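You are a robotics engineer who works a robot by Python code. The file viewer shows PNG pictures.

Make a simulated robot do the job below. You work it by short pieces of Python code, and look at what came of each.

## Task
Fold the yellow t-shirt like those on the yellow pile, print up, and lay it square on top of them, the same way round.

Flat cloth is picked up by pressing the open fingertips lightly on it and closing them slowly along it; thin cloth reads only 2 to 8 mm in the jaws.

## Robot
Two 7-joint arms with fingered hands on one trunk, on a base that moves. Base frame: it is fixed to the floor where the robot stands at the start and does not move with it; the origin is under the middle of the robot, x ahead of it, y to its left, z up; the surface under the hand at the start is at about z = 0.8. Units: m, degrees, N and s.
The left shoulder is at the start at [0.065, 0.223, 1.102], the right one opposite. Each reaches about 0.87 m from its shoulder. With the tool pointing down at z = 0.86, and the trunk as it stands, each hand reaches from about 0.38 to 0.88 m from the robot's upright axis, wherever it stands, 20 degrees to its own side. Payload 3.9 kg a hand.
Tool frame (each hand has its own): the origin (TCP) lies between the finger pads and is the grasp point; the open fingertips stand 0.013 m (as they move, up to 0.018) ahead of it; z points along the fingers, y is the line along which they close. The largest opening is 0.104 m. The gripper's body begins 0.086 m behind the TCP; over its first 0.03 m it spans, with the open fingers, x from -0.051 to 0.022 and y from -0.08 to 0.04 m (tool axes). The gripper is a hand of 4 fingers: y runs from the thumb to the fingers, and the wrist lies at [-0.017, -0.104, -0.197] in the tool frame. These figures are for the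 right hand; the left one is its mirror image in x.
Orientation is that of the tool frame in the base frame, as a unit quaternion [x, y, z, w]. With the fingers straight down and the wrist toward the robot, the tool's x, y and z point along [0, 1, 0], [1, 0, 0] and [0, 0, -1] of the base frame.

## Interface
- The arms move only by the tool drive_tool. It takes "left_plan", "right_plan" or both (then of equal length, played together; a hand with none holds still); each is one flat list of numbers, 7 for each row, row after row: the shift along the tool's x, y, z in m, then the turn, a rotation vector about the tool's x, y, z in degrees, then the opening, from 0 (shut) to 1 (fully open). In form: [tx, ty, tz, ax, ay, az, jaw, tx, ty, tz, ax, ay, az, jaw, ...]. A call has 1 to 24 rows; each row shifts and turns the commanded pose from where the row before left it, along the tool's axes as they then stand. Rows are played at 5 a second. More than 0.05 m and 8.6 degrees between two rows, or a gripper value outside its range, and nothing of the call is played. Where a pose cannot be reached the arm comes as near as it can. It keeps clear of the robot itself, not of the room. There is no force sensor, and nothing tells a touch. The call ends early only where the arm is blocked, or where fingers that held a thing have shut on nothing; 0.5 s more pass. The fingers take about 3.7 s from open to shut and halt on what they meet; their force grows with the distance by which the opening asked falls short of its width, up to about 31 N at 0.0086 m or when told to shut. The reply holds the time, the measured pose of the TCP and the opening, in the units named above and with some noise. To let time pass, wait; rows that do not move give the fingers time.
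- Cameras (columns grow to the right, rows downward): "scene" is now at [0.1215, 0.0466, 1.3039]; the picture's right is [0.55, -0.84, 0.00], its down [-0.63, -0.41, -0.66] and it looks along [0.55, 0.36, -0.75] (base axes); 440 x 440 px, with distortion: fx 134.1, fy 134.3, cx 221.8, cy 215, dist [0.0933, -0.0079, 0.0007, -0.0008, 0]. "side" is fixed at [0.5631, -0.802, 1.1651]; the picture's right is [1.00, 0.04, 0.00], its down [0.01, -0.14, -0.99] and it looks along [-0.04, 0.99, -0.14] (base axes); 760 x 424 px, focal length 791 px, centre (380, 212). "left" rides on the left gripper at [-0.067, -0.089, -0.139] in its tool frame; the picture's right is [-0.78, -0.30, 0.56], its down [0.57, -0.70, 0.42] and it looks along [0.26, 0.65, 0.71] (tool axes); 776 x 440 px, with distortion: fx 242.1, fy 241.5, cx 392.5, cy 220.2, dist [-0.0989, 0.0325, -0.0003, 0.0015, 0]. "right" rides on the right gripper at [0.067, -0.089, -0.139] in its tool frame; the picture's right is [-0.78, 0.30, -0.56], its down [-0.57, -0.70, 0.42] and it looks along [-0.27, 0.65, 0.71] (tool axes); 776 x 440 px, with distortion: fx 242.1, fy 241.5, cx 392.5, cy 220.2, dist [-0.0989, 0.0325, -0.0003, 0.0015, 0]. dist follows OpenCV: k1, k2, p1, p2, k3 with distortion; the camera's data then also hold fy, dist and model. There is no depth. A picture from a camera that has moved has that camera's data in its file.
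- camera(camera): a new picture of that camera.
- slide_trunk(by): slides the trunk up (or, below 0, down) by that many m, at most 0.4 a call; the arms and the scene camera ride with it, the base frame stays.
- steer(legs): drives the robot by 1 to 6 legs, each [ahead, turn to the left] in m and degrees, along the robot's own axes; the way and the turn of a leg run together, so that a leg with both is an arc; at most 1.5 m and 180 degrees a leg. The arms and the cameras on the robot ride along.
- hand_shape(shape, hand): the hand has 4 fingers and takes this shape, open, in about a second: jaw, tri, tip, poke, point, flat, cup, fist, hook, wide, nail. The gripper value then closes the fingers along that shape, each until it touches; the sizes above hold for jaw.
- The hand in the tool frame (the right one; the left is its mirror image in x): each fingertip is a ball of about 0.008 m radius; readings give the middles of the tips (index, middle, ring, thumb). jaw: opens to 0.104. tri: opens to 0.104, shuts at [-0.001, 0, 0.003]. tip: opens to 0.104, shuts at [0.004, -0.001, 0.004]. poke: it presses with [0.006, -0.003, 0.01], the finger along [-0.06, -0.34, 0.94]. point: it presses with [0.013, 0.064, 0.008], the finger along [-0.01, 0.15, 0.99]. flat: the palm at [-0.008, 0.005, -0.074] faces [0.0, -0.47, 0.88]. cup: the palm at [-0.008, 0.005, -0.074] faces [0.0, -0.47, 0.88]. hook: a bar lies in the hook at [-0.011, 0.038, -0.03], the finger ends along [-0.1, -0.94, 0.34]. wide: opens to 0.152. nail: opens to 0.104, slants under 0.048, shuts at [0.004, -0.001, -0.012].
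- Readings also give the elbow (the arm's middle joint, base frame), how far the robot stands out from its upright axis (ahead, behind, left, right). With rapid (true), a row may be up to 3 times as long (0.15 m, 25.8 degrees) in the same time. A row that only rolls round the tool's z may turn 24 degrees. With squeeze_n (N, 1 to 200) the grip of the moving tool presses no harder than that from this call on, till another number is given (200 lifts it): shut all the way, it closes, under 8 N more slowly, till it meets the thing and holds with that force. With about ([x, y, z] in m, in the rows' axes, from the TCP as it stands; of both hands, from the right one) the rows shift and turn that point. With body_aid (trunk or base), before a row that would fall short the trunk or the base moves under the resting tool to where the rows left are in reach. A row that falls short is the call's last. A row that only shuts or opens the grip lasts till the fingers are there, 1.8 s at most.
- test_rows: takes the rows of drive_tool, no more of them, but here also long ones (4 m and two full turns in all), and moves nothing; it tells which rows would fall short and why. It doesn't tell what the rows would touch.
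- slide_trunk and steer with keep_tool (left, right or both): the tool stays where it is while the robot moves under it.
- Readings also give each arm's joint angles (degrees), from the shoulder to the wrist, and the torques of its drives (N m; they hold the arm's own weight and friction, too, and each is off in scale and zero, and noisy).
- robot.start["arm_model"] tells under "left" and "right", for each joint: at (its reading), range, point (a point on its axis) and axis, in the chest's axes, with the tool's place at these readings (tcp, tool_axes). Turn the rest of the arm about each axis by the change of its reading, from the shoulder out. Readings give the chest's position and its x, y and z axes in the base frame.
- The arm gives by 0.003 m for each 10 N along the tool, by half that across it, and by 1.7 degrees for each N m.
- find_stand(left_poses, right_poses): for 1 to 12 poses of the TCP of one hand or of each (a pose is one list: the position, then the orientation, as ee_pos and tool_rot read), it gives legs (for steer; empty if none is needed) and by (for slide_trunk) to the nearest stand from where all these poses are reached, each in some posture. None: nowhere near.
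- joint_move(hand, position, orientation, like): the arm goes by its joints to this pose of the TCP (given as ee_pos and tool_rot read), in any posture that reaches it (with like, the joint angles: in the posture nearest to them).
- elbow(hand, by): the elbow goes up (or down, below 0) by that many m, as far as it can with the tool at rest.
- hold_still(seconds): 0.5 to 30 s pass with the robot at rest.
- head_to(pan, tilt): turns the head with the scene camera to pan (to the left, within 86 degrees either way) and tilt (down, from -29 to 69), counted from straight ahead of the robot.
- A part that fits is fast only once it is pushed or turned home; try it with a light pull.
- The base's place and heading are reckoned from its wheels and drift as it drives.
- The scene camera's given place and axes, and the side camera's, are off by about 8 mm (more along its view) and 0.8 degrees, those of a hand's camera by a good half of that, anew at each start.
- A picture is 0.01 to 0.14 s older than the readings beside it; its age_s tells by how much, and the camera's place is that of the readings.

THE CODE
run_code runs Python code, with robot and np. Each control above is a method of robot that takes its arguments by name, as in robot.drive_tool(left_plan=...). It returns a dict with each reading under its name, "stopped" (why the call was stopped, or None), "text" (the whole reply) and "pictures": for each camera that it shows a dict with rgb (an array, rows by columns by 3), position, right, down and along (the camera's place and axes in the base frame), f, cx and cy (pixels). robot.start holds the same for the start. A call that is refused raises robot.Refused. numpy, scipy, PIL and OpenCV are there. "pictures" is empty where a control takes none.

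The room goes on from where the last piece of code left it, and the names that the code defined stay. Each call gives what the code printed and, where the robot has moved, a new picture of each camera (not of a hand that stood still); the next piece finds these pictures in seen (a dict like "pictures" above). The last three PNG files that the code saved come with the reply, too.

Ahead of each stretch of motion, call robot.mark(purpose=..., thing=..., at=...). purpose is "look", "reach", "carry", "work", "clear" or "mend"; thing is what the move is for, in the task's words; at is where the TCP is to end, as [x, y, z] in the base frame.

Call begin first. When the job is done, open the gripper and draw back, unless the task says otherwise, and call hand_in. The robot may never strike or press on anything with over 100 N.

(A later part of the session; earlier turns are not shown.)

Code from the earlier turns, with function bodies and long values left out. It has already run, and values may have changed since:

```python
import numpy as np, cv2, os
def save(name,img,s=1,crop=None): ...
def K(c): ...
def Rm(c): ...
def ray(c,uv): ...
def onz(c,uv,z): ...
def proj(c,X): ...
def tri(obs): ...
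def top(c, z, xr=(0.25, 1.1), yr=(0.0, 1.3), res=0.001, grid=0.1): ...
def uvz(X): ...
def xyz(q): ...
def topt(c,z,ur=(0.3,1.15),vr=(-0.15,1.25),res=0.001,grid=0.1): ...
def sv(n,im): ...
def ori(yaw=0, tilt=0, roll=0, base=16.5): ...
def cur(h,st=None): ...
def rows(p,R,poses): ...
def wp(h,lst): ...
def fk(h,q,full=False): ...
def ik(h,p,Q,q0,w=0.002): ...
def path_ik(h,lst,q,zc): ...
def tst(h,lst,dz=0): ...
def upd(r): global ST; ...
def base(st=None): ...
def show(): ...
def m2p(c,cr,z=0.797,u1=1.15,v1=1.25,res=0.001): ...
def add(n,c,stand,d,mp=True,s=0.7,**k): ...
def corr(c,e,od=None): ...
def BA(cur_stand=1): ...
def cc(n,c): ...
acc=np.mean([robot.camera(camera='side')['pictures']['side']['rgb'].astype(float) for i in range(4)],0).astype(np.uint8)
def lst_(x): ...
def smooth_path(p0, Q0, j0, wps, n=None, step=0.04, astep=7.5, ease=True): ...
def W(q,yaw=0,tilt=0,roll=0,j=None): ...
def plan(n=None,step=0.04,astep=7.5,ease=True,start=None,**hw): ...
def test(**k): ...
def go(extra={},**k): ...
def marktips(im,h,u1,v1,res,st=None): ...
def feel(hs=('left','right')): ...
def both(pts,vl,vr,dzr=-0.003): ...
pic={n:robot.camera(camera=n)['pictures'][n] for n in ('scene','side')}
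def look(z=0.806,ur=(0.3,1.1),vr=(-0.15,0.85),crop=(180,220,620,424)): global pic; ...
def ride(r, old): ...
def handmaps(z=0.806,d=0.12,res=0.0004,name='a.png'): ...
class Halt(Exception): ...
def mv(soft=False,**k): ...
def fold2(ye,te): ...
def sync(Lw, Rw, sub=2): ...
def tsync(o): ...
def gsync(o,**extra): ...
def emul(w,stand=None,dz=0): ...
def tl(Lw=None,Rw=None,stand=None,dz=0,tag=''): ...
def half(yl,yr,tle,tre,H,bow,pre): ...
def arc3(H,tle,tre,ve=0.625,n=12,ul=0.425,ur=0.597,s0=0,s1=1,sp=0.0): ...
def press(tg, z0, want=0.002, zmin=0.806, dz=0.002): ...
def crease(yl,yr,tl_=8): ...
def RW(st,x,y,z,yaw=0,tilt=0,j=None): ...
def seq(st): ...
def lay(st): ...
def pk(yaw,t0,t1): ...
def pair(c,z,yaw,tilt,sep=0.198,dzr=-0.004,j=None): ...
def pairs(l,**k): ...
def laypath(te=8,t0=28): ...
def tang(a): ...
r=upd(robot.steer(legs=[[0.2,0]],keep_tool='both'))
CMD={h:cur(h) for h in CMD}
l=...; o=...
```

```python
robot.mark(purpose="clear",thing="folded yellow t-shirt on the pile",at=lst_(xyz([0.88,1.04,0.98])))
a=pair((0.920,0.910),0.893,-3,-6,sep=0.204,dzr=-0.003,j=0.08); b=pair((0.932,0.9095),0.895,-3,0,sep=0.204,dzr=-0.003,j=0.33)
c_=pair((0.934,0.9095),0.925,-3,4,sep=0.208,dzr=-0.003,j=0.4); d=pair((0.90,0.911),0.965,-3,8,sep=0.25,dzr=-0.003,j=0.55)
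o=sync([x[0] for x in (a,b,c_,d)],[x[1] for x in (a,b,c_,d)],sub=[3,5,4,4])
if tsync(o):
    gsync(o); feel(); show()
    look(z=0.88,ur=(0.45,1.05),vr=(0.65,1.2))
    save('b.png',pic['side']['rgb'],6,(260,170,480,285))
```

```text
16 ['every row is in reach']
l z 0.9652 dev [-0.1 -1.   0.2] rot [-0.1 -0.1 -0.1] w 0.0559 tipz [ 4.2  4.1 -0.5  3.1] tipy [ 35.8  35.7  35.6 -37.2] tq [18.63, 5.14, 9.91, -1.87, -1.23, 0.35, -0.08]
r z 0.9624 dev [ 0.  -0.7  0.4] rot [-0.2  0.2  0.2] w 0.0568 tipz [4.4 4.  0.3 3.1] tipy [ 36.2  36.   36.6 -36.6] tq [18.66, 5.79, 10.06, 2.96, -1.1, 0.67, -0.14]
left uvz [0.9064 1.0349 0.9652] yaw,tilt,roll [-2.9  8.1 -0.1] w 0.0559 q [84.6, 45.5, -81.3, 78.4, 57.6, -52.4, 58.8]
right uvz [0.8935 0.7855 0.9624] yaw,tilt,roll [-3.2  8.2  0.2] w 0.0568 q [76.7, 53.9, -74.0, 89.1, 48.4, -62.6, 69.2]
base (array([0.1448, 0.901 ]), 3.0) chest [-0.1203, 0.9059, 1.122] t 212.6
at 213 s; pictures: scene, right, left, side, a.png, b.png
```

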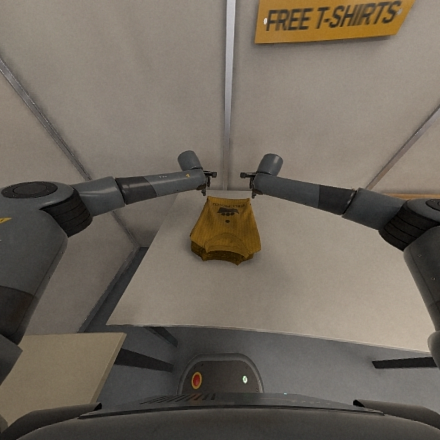

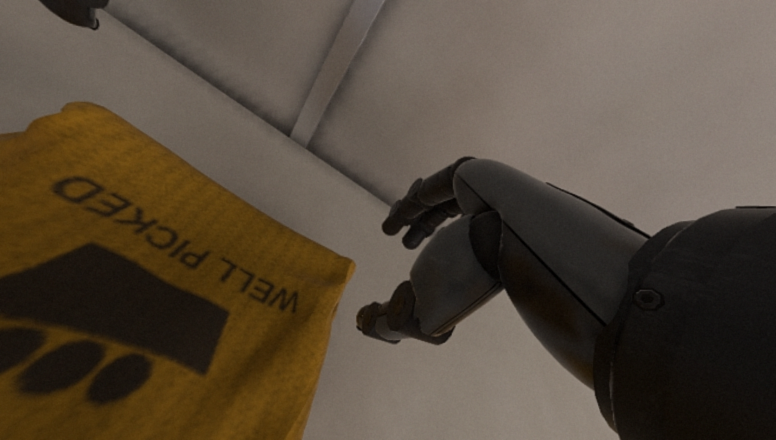

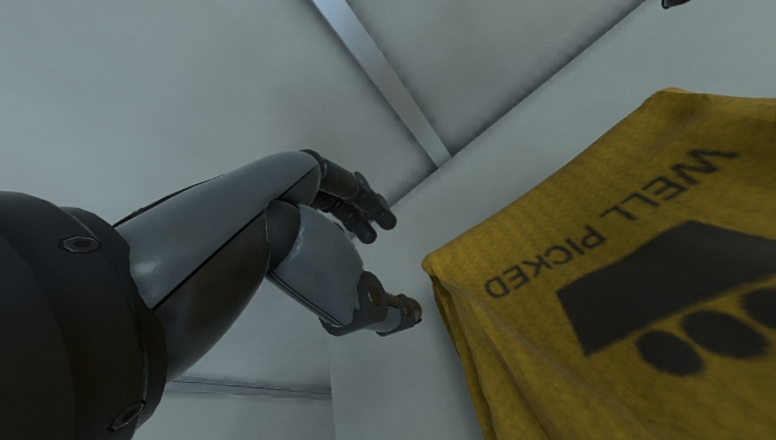

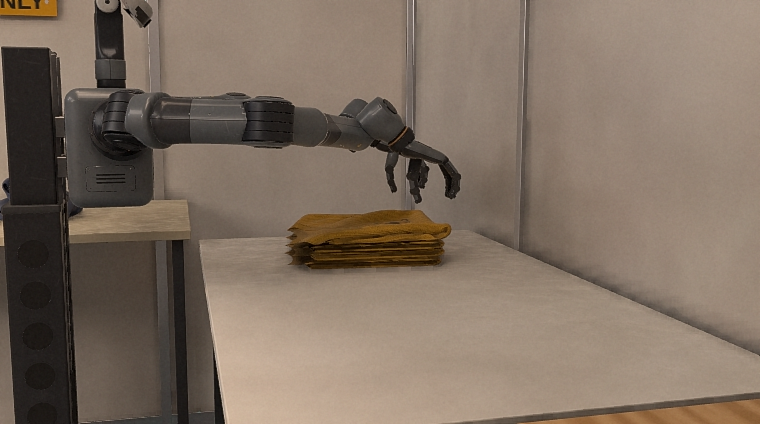

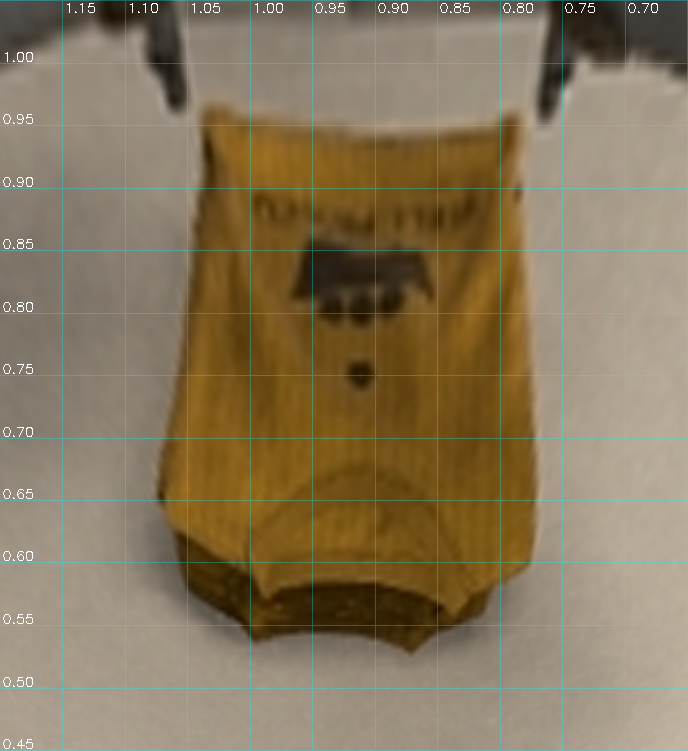

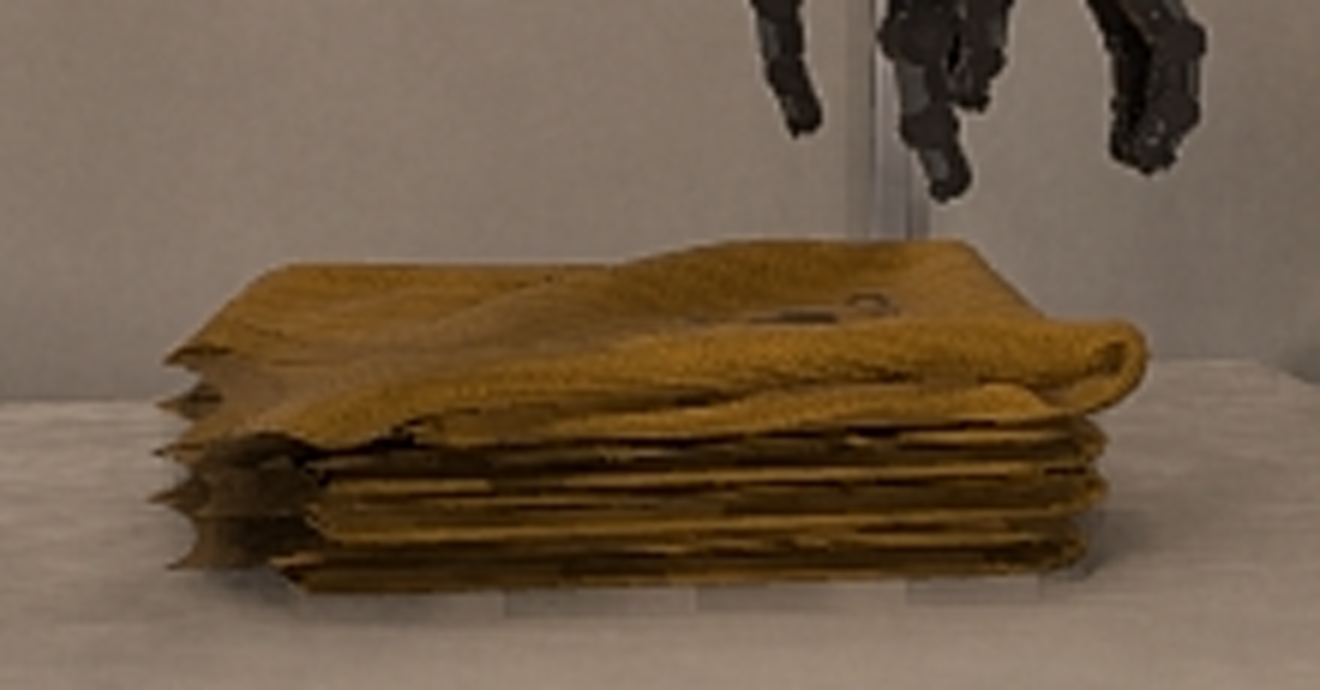

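```python
robot.mark(purpose="work",thing="folded yellow t-shirt, pat the side folds flat",at=lst_(xyz([0.825,1.013,0.892])))
a=pair((0.84,0.914),0.945,-3,2,sep=0.205,dzr=-0.003,j=0.9); b=pair((0.822,0.915),0.915,-3,1,sep=0.196,dzr=-0.003,j=0.9)
c_=pair((0.822,0.915),0.894,-3,1,sep=0.200,dzr=-0.003,j=0.9); d=pair((0.822,0.915),0.891,-3,1,sep=0.220,dzr=-0.003,j=0.9)
o=sync([x[0] for x in (a,b,c_,d)],[x[1] for x in (a,b,c_,d)],sub=[5,3,3,4])
if tsync(o):
    gsync(o); feel()
    c=robot.camera(camera='side')['pictures']['side']; save('c.png',c['rgb'],6,(260,170,480,285))
    robot.mark(purpose="clear",thing="folded yellow t-shirt on the pile",at=lst_(xyz([0.76,1.05,0.97])))
    a=pair((0.822,0.915),0.925,-3,1,sep=0.224,dzr=-0.003); b=pair((0.76,0.918),0.975,-3,4,sep=0.28,dzr=-0.003)
    o=sync([a[0],b[0]],[a[1],b[1]],sub=[3,4]); gsync(o)
    look(z=0.88,ur=(0.45,1.05),vr=(0.65,1.2))
    save('b.png',pic['side']['rgb'],6,(260,170,480,285))
```

```text
15 ['every row is in reach']
l z 0.8920 dev [0.7 0.1 1. ] rot [ 0.1 -0.   0. ] w 0.0955 tipz [3.7 4.7 0.3 2.8] tipy [ 54.5  55.   53.9 -56. ] tq [16.52, 4.22, 10.36, -1.2, -1.17, 0.32, -0.08]
r z 0.8884 dev [ 0.5 -0.9  0.4] rot [-0.3 -0.2  0.3] w 0.095 tipz [4.1 3.9 0.6 2.8] tipy [ 53.7  53.9  53.7 -54.7] tq [16.51, 5.43, 10.09, 3.08, -1.16, 0.52, -0.24]
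at 218 s; pictures: scene, right, left, side, c.png, a.png, b.png
```

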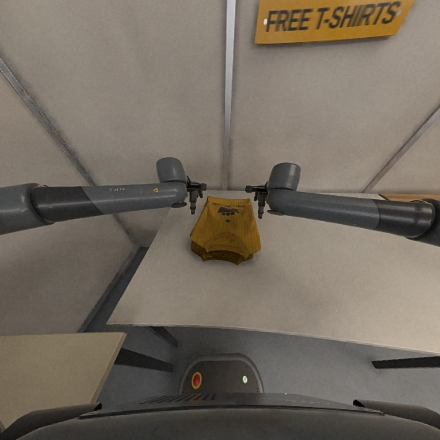

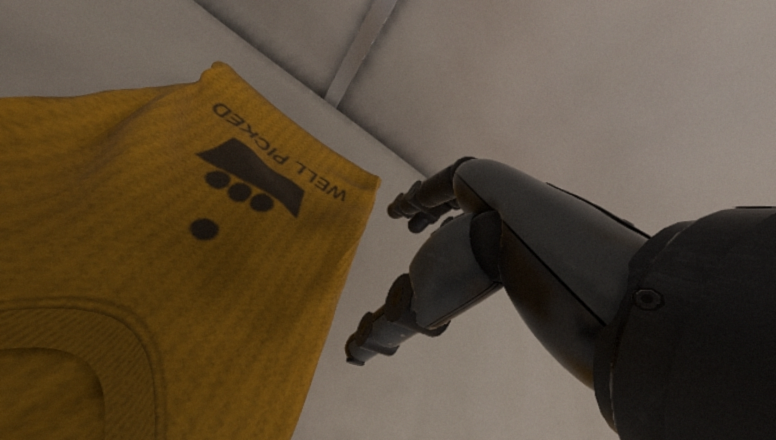

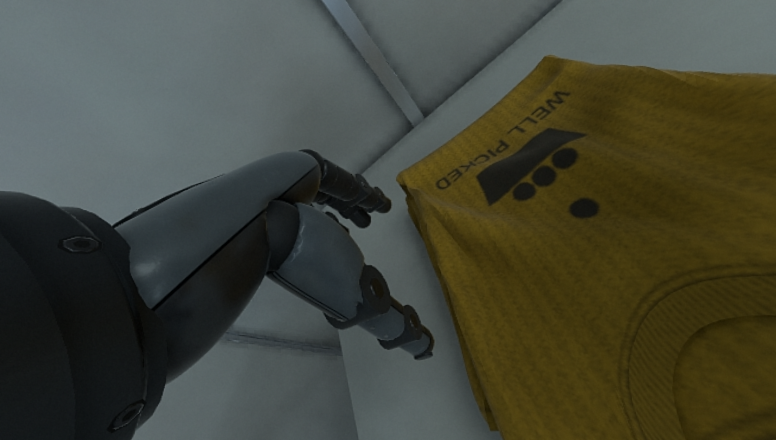

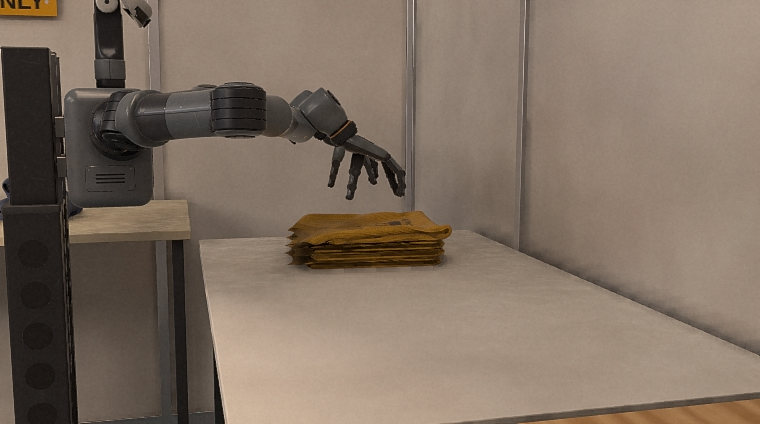

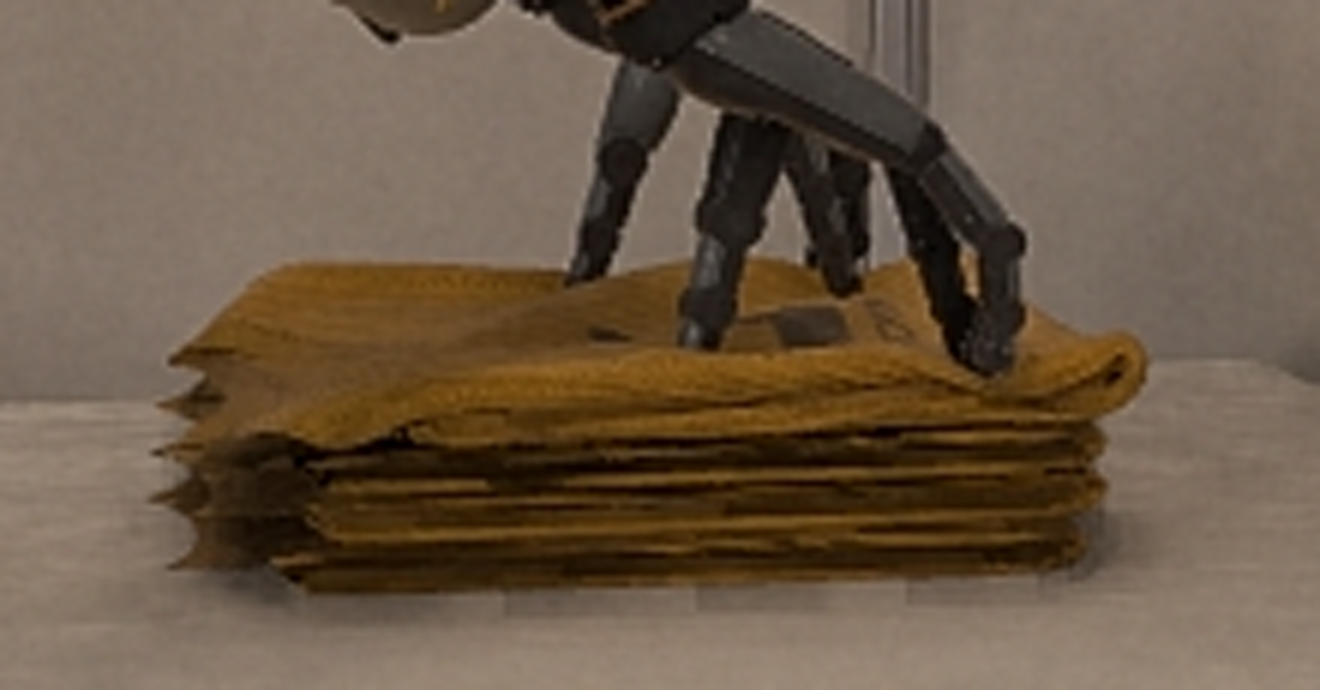

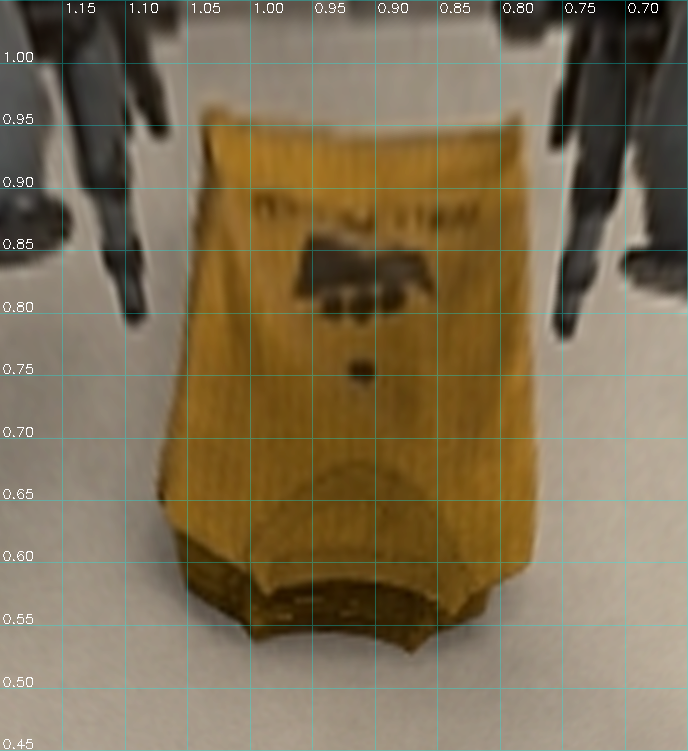

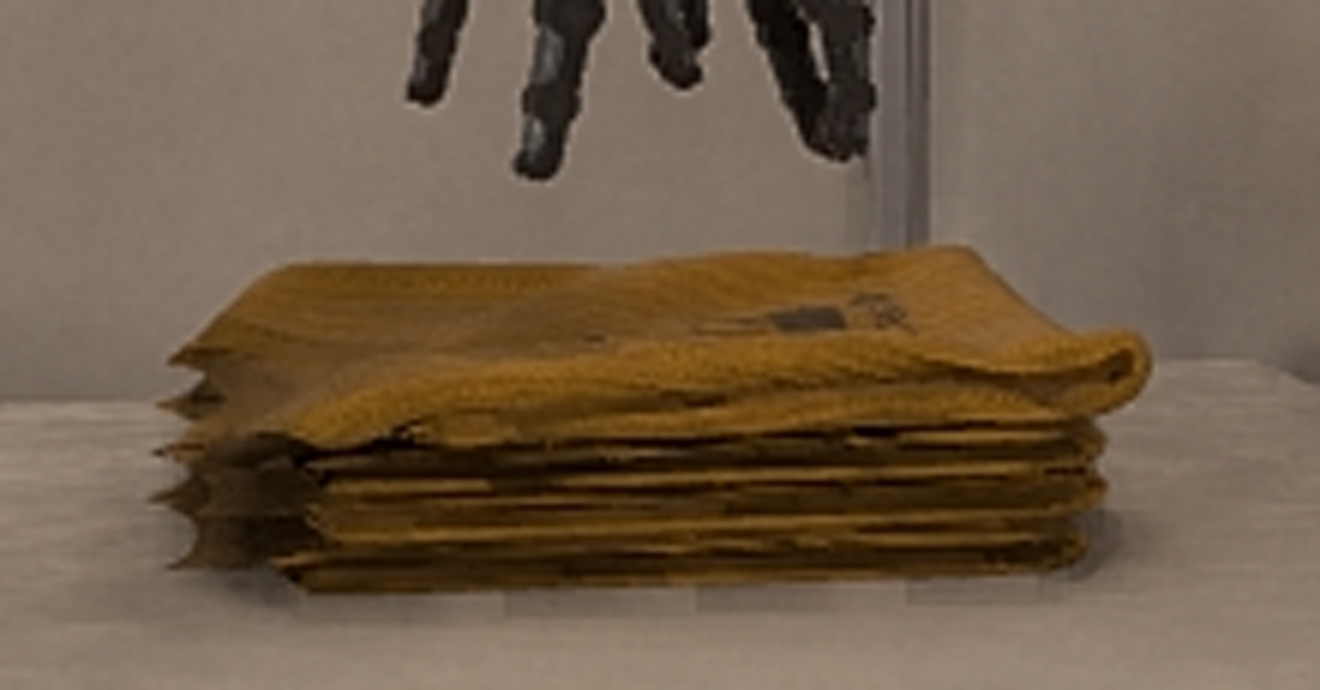

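```python
robot.mark(purpose="clear",thing="folded yellow t-shirt on the pile",at=lst_(xyz([0.68,1.17,1.07])))
A=dict(left=[W((0.68,1.17,1.07),0,5,j=1.0)],right=[W((0.68,0.65,1.07),0,5,j=1.0)])
t=test(start=CMD,**A,step=0.03)
if 'every row' in t['text']: mv(**A,step=0.03); show()
look(z=0.88,ur=(0.45,1.05),vr=(0.65,1.2))
im=topt(cc('scene',pic['scene']),0.882,(0.45,1.05),(0.65,1.2),0.0007,0.05)
ol=np.array([(0.60,1.06),(0.56,0.98),(0.55,0.84),(0.59,0.785),(0.90,0.772),(0.915,1.04)])+[0.016,0.004]
cv2.polylines(im,[np.int32([((1.2-v)/0.0007,(1.05-u)/0.0007) for u,v in ol])],True,(255,0,0),1)
sv('a.png',im)
now=cv2.resize(pic['side']['rgb'][190:285,260:480],None,fx=5,fy=5,interpolation=cv2.INTER_CUBIC); was=cv2.resize(acc[190:285,260:480],None,fx=5,fy=5,interpolation=cv2.INTER_CUBIC)
sv('b.png',np.vstack([was,now]))
```

```text
8 rows: ['every row is in reach']
left uvz [0.6792 1.1697 1.0711] yaw,tilt,roll [-0.2  5.2 -0. ] w 0.1021 q [84.5, 98.8, -69.9, 132.6, 74.8, -62.2, 59.1]
right uvz [0.6796 0.6491 1.0703] yaw,tilt,roll [0.1 5.1 0.2] w 0.0961 q [72.2, 108.6, -58.2, 137.1, 76.7, -61.7, 60.6]
base (array([0.1448, 0.901 ]), 3.0) chest [-0.1208, 0.9058, 1.1217] t 220.0
at 222 s; pictures: scene, right, left, side, a.png, b.png
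```

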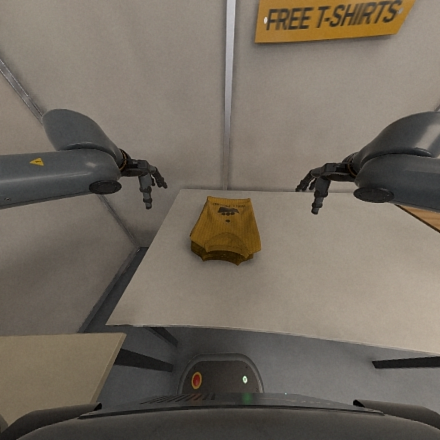

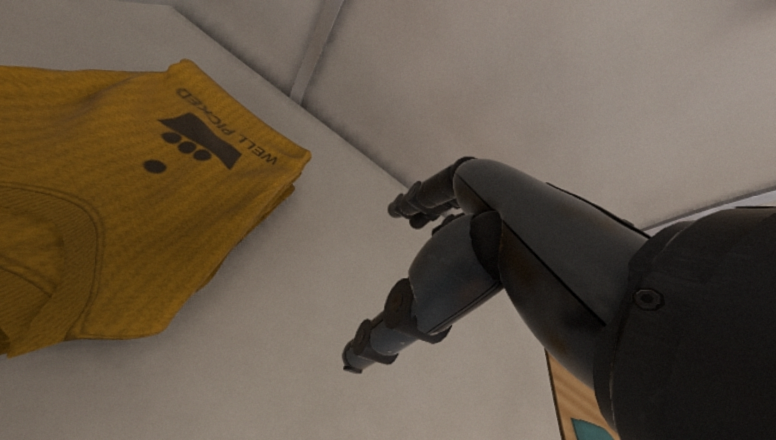

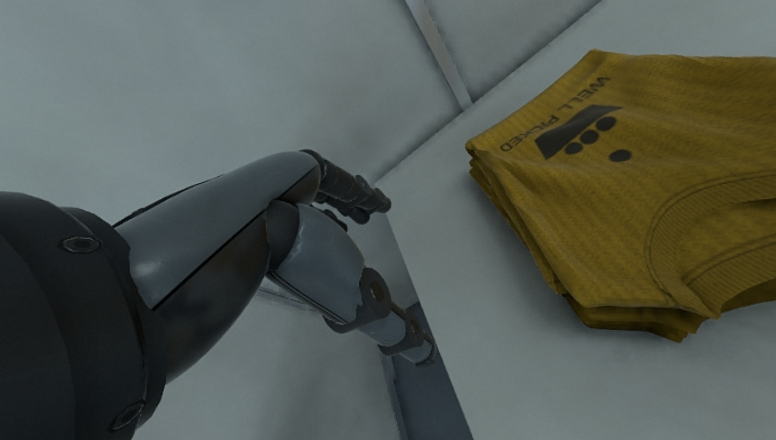

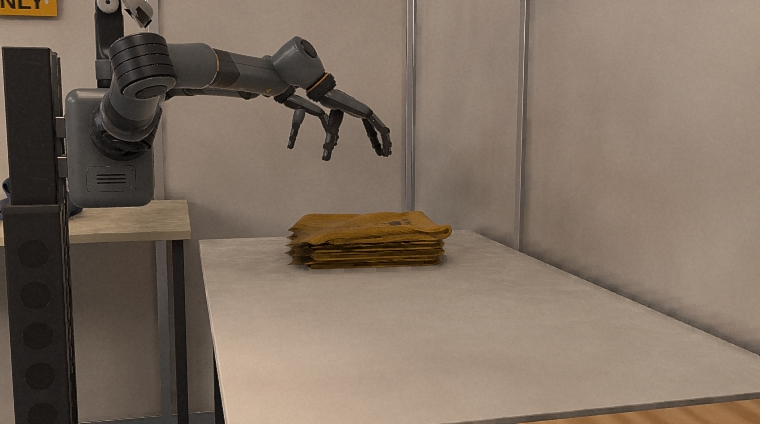

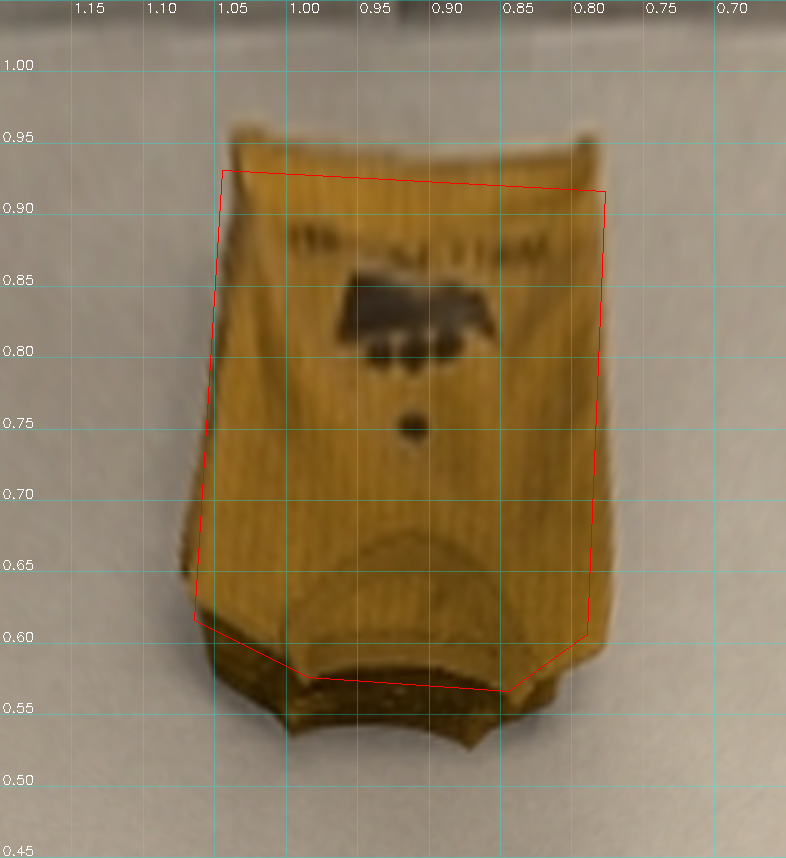

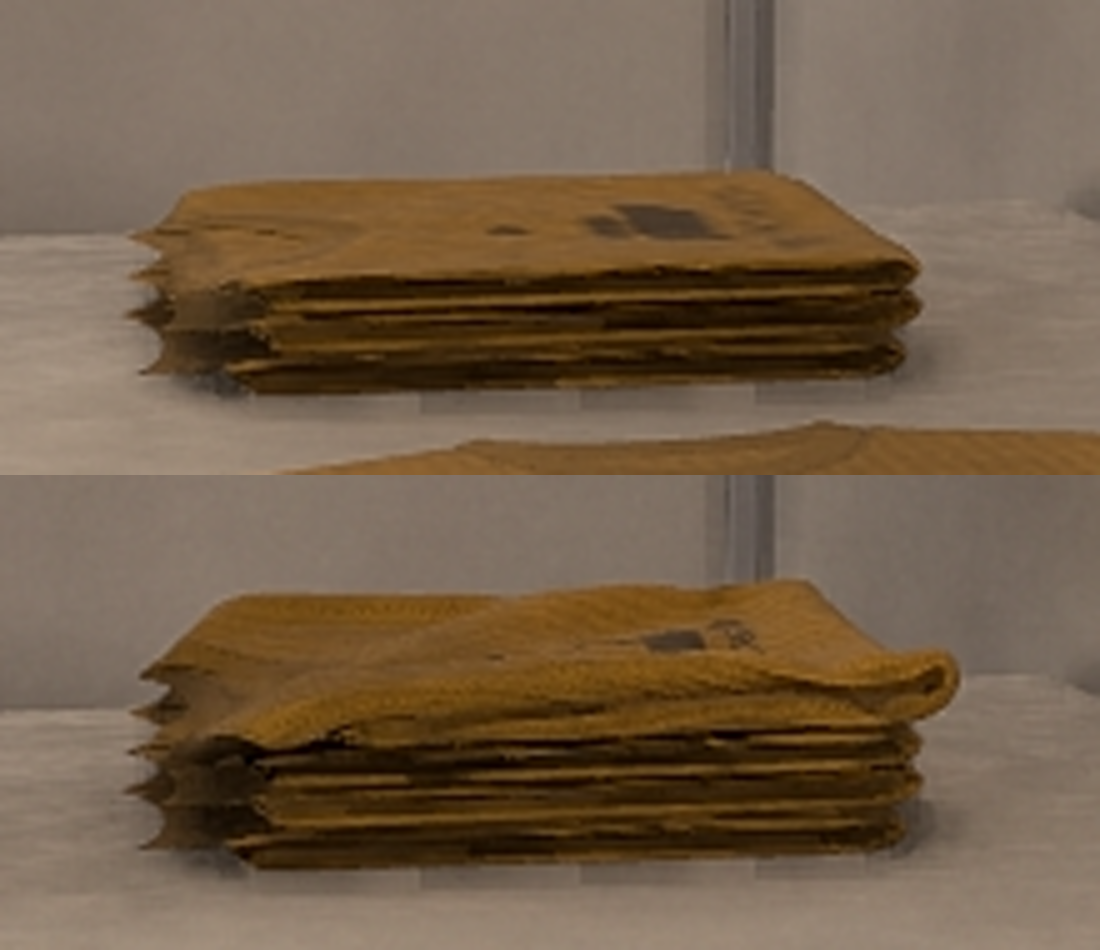

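Request:
hand_in()

```text
Handed in.
```

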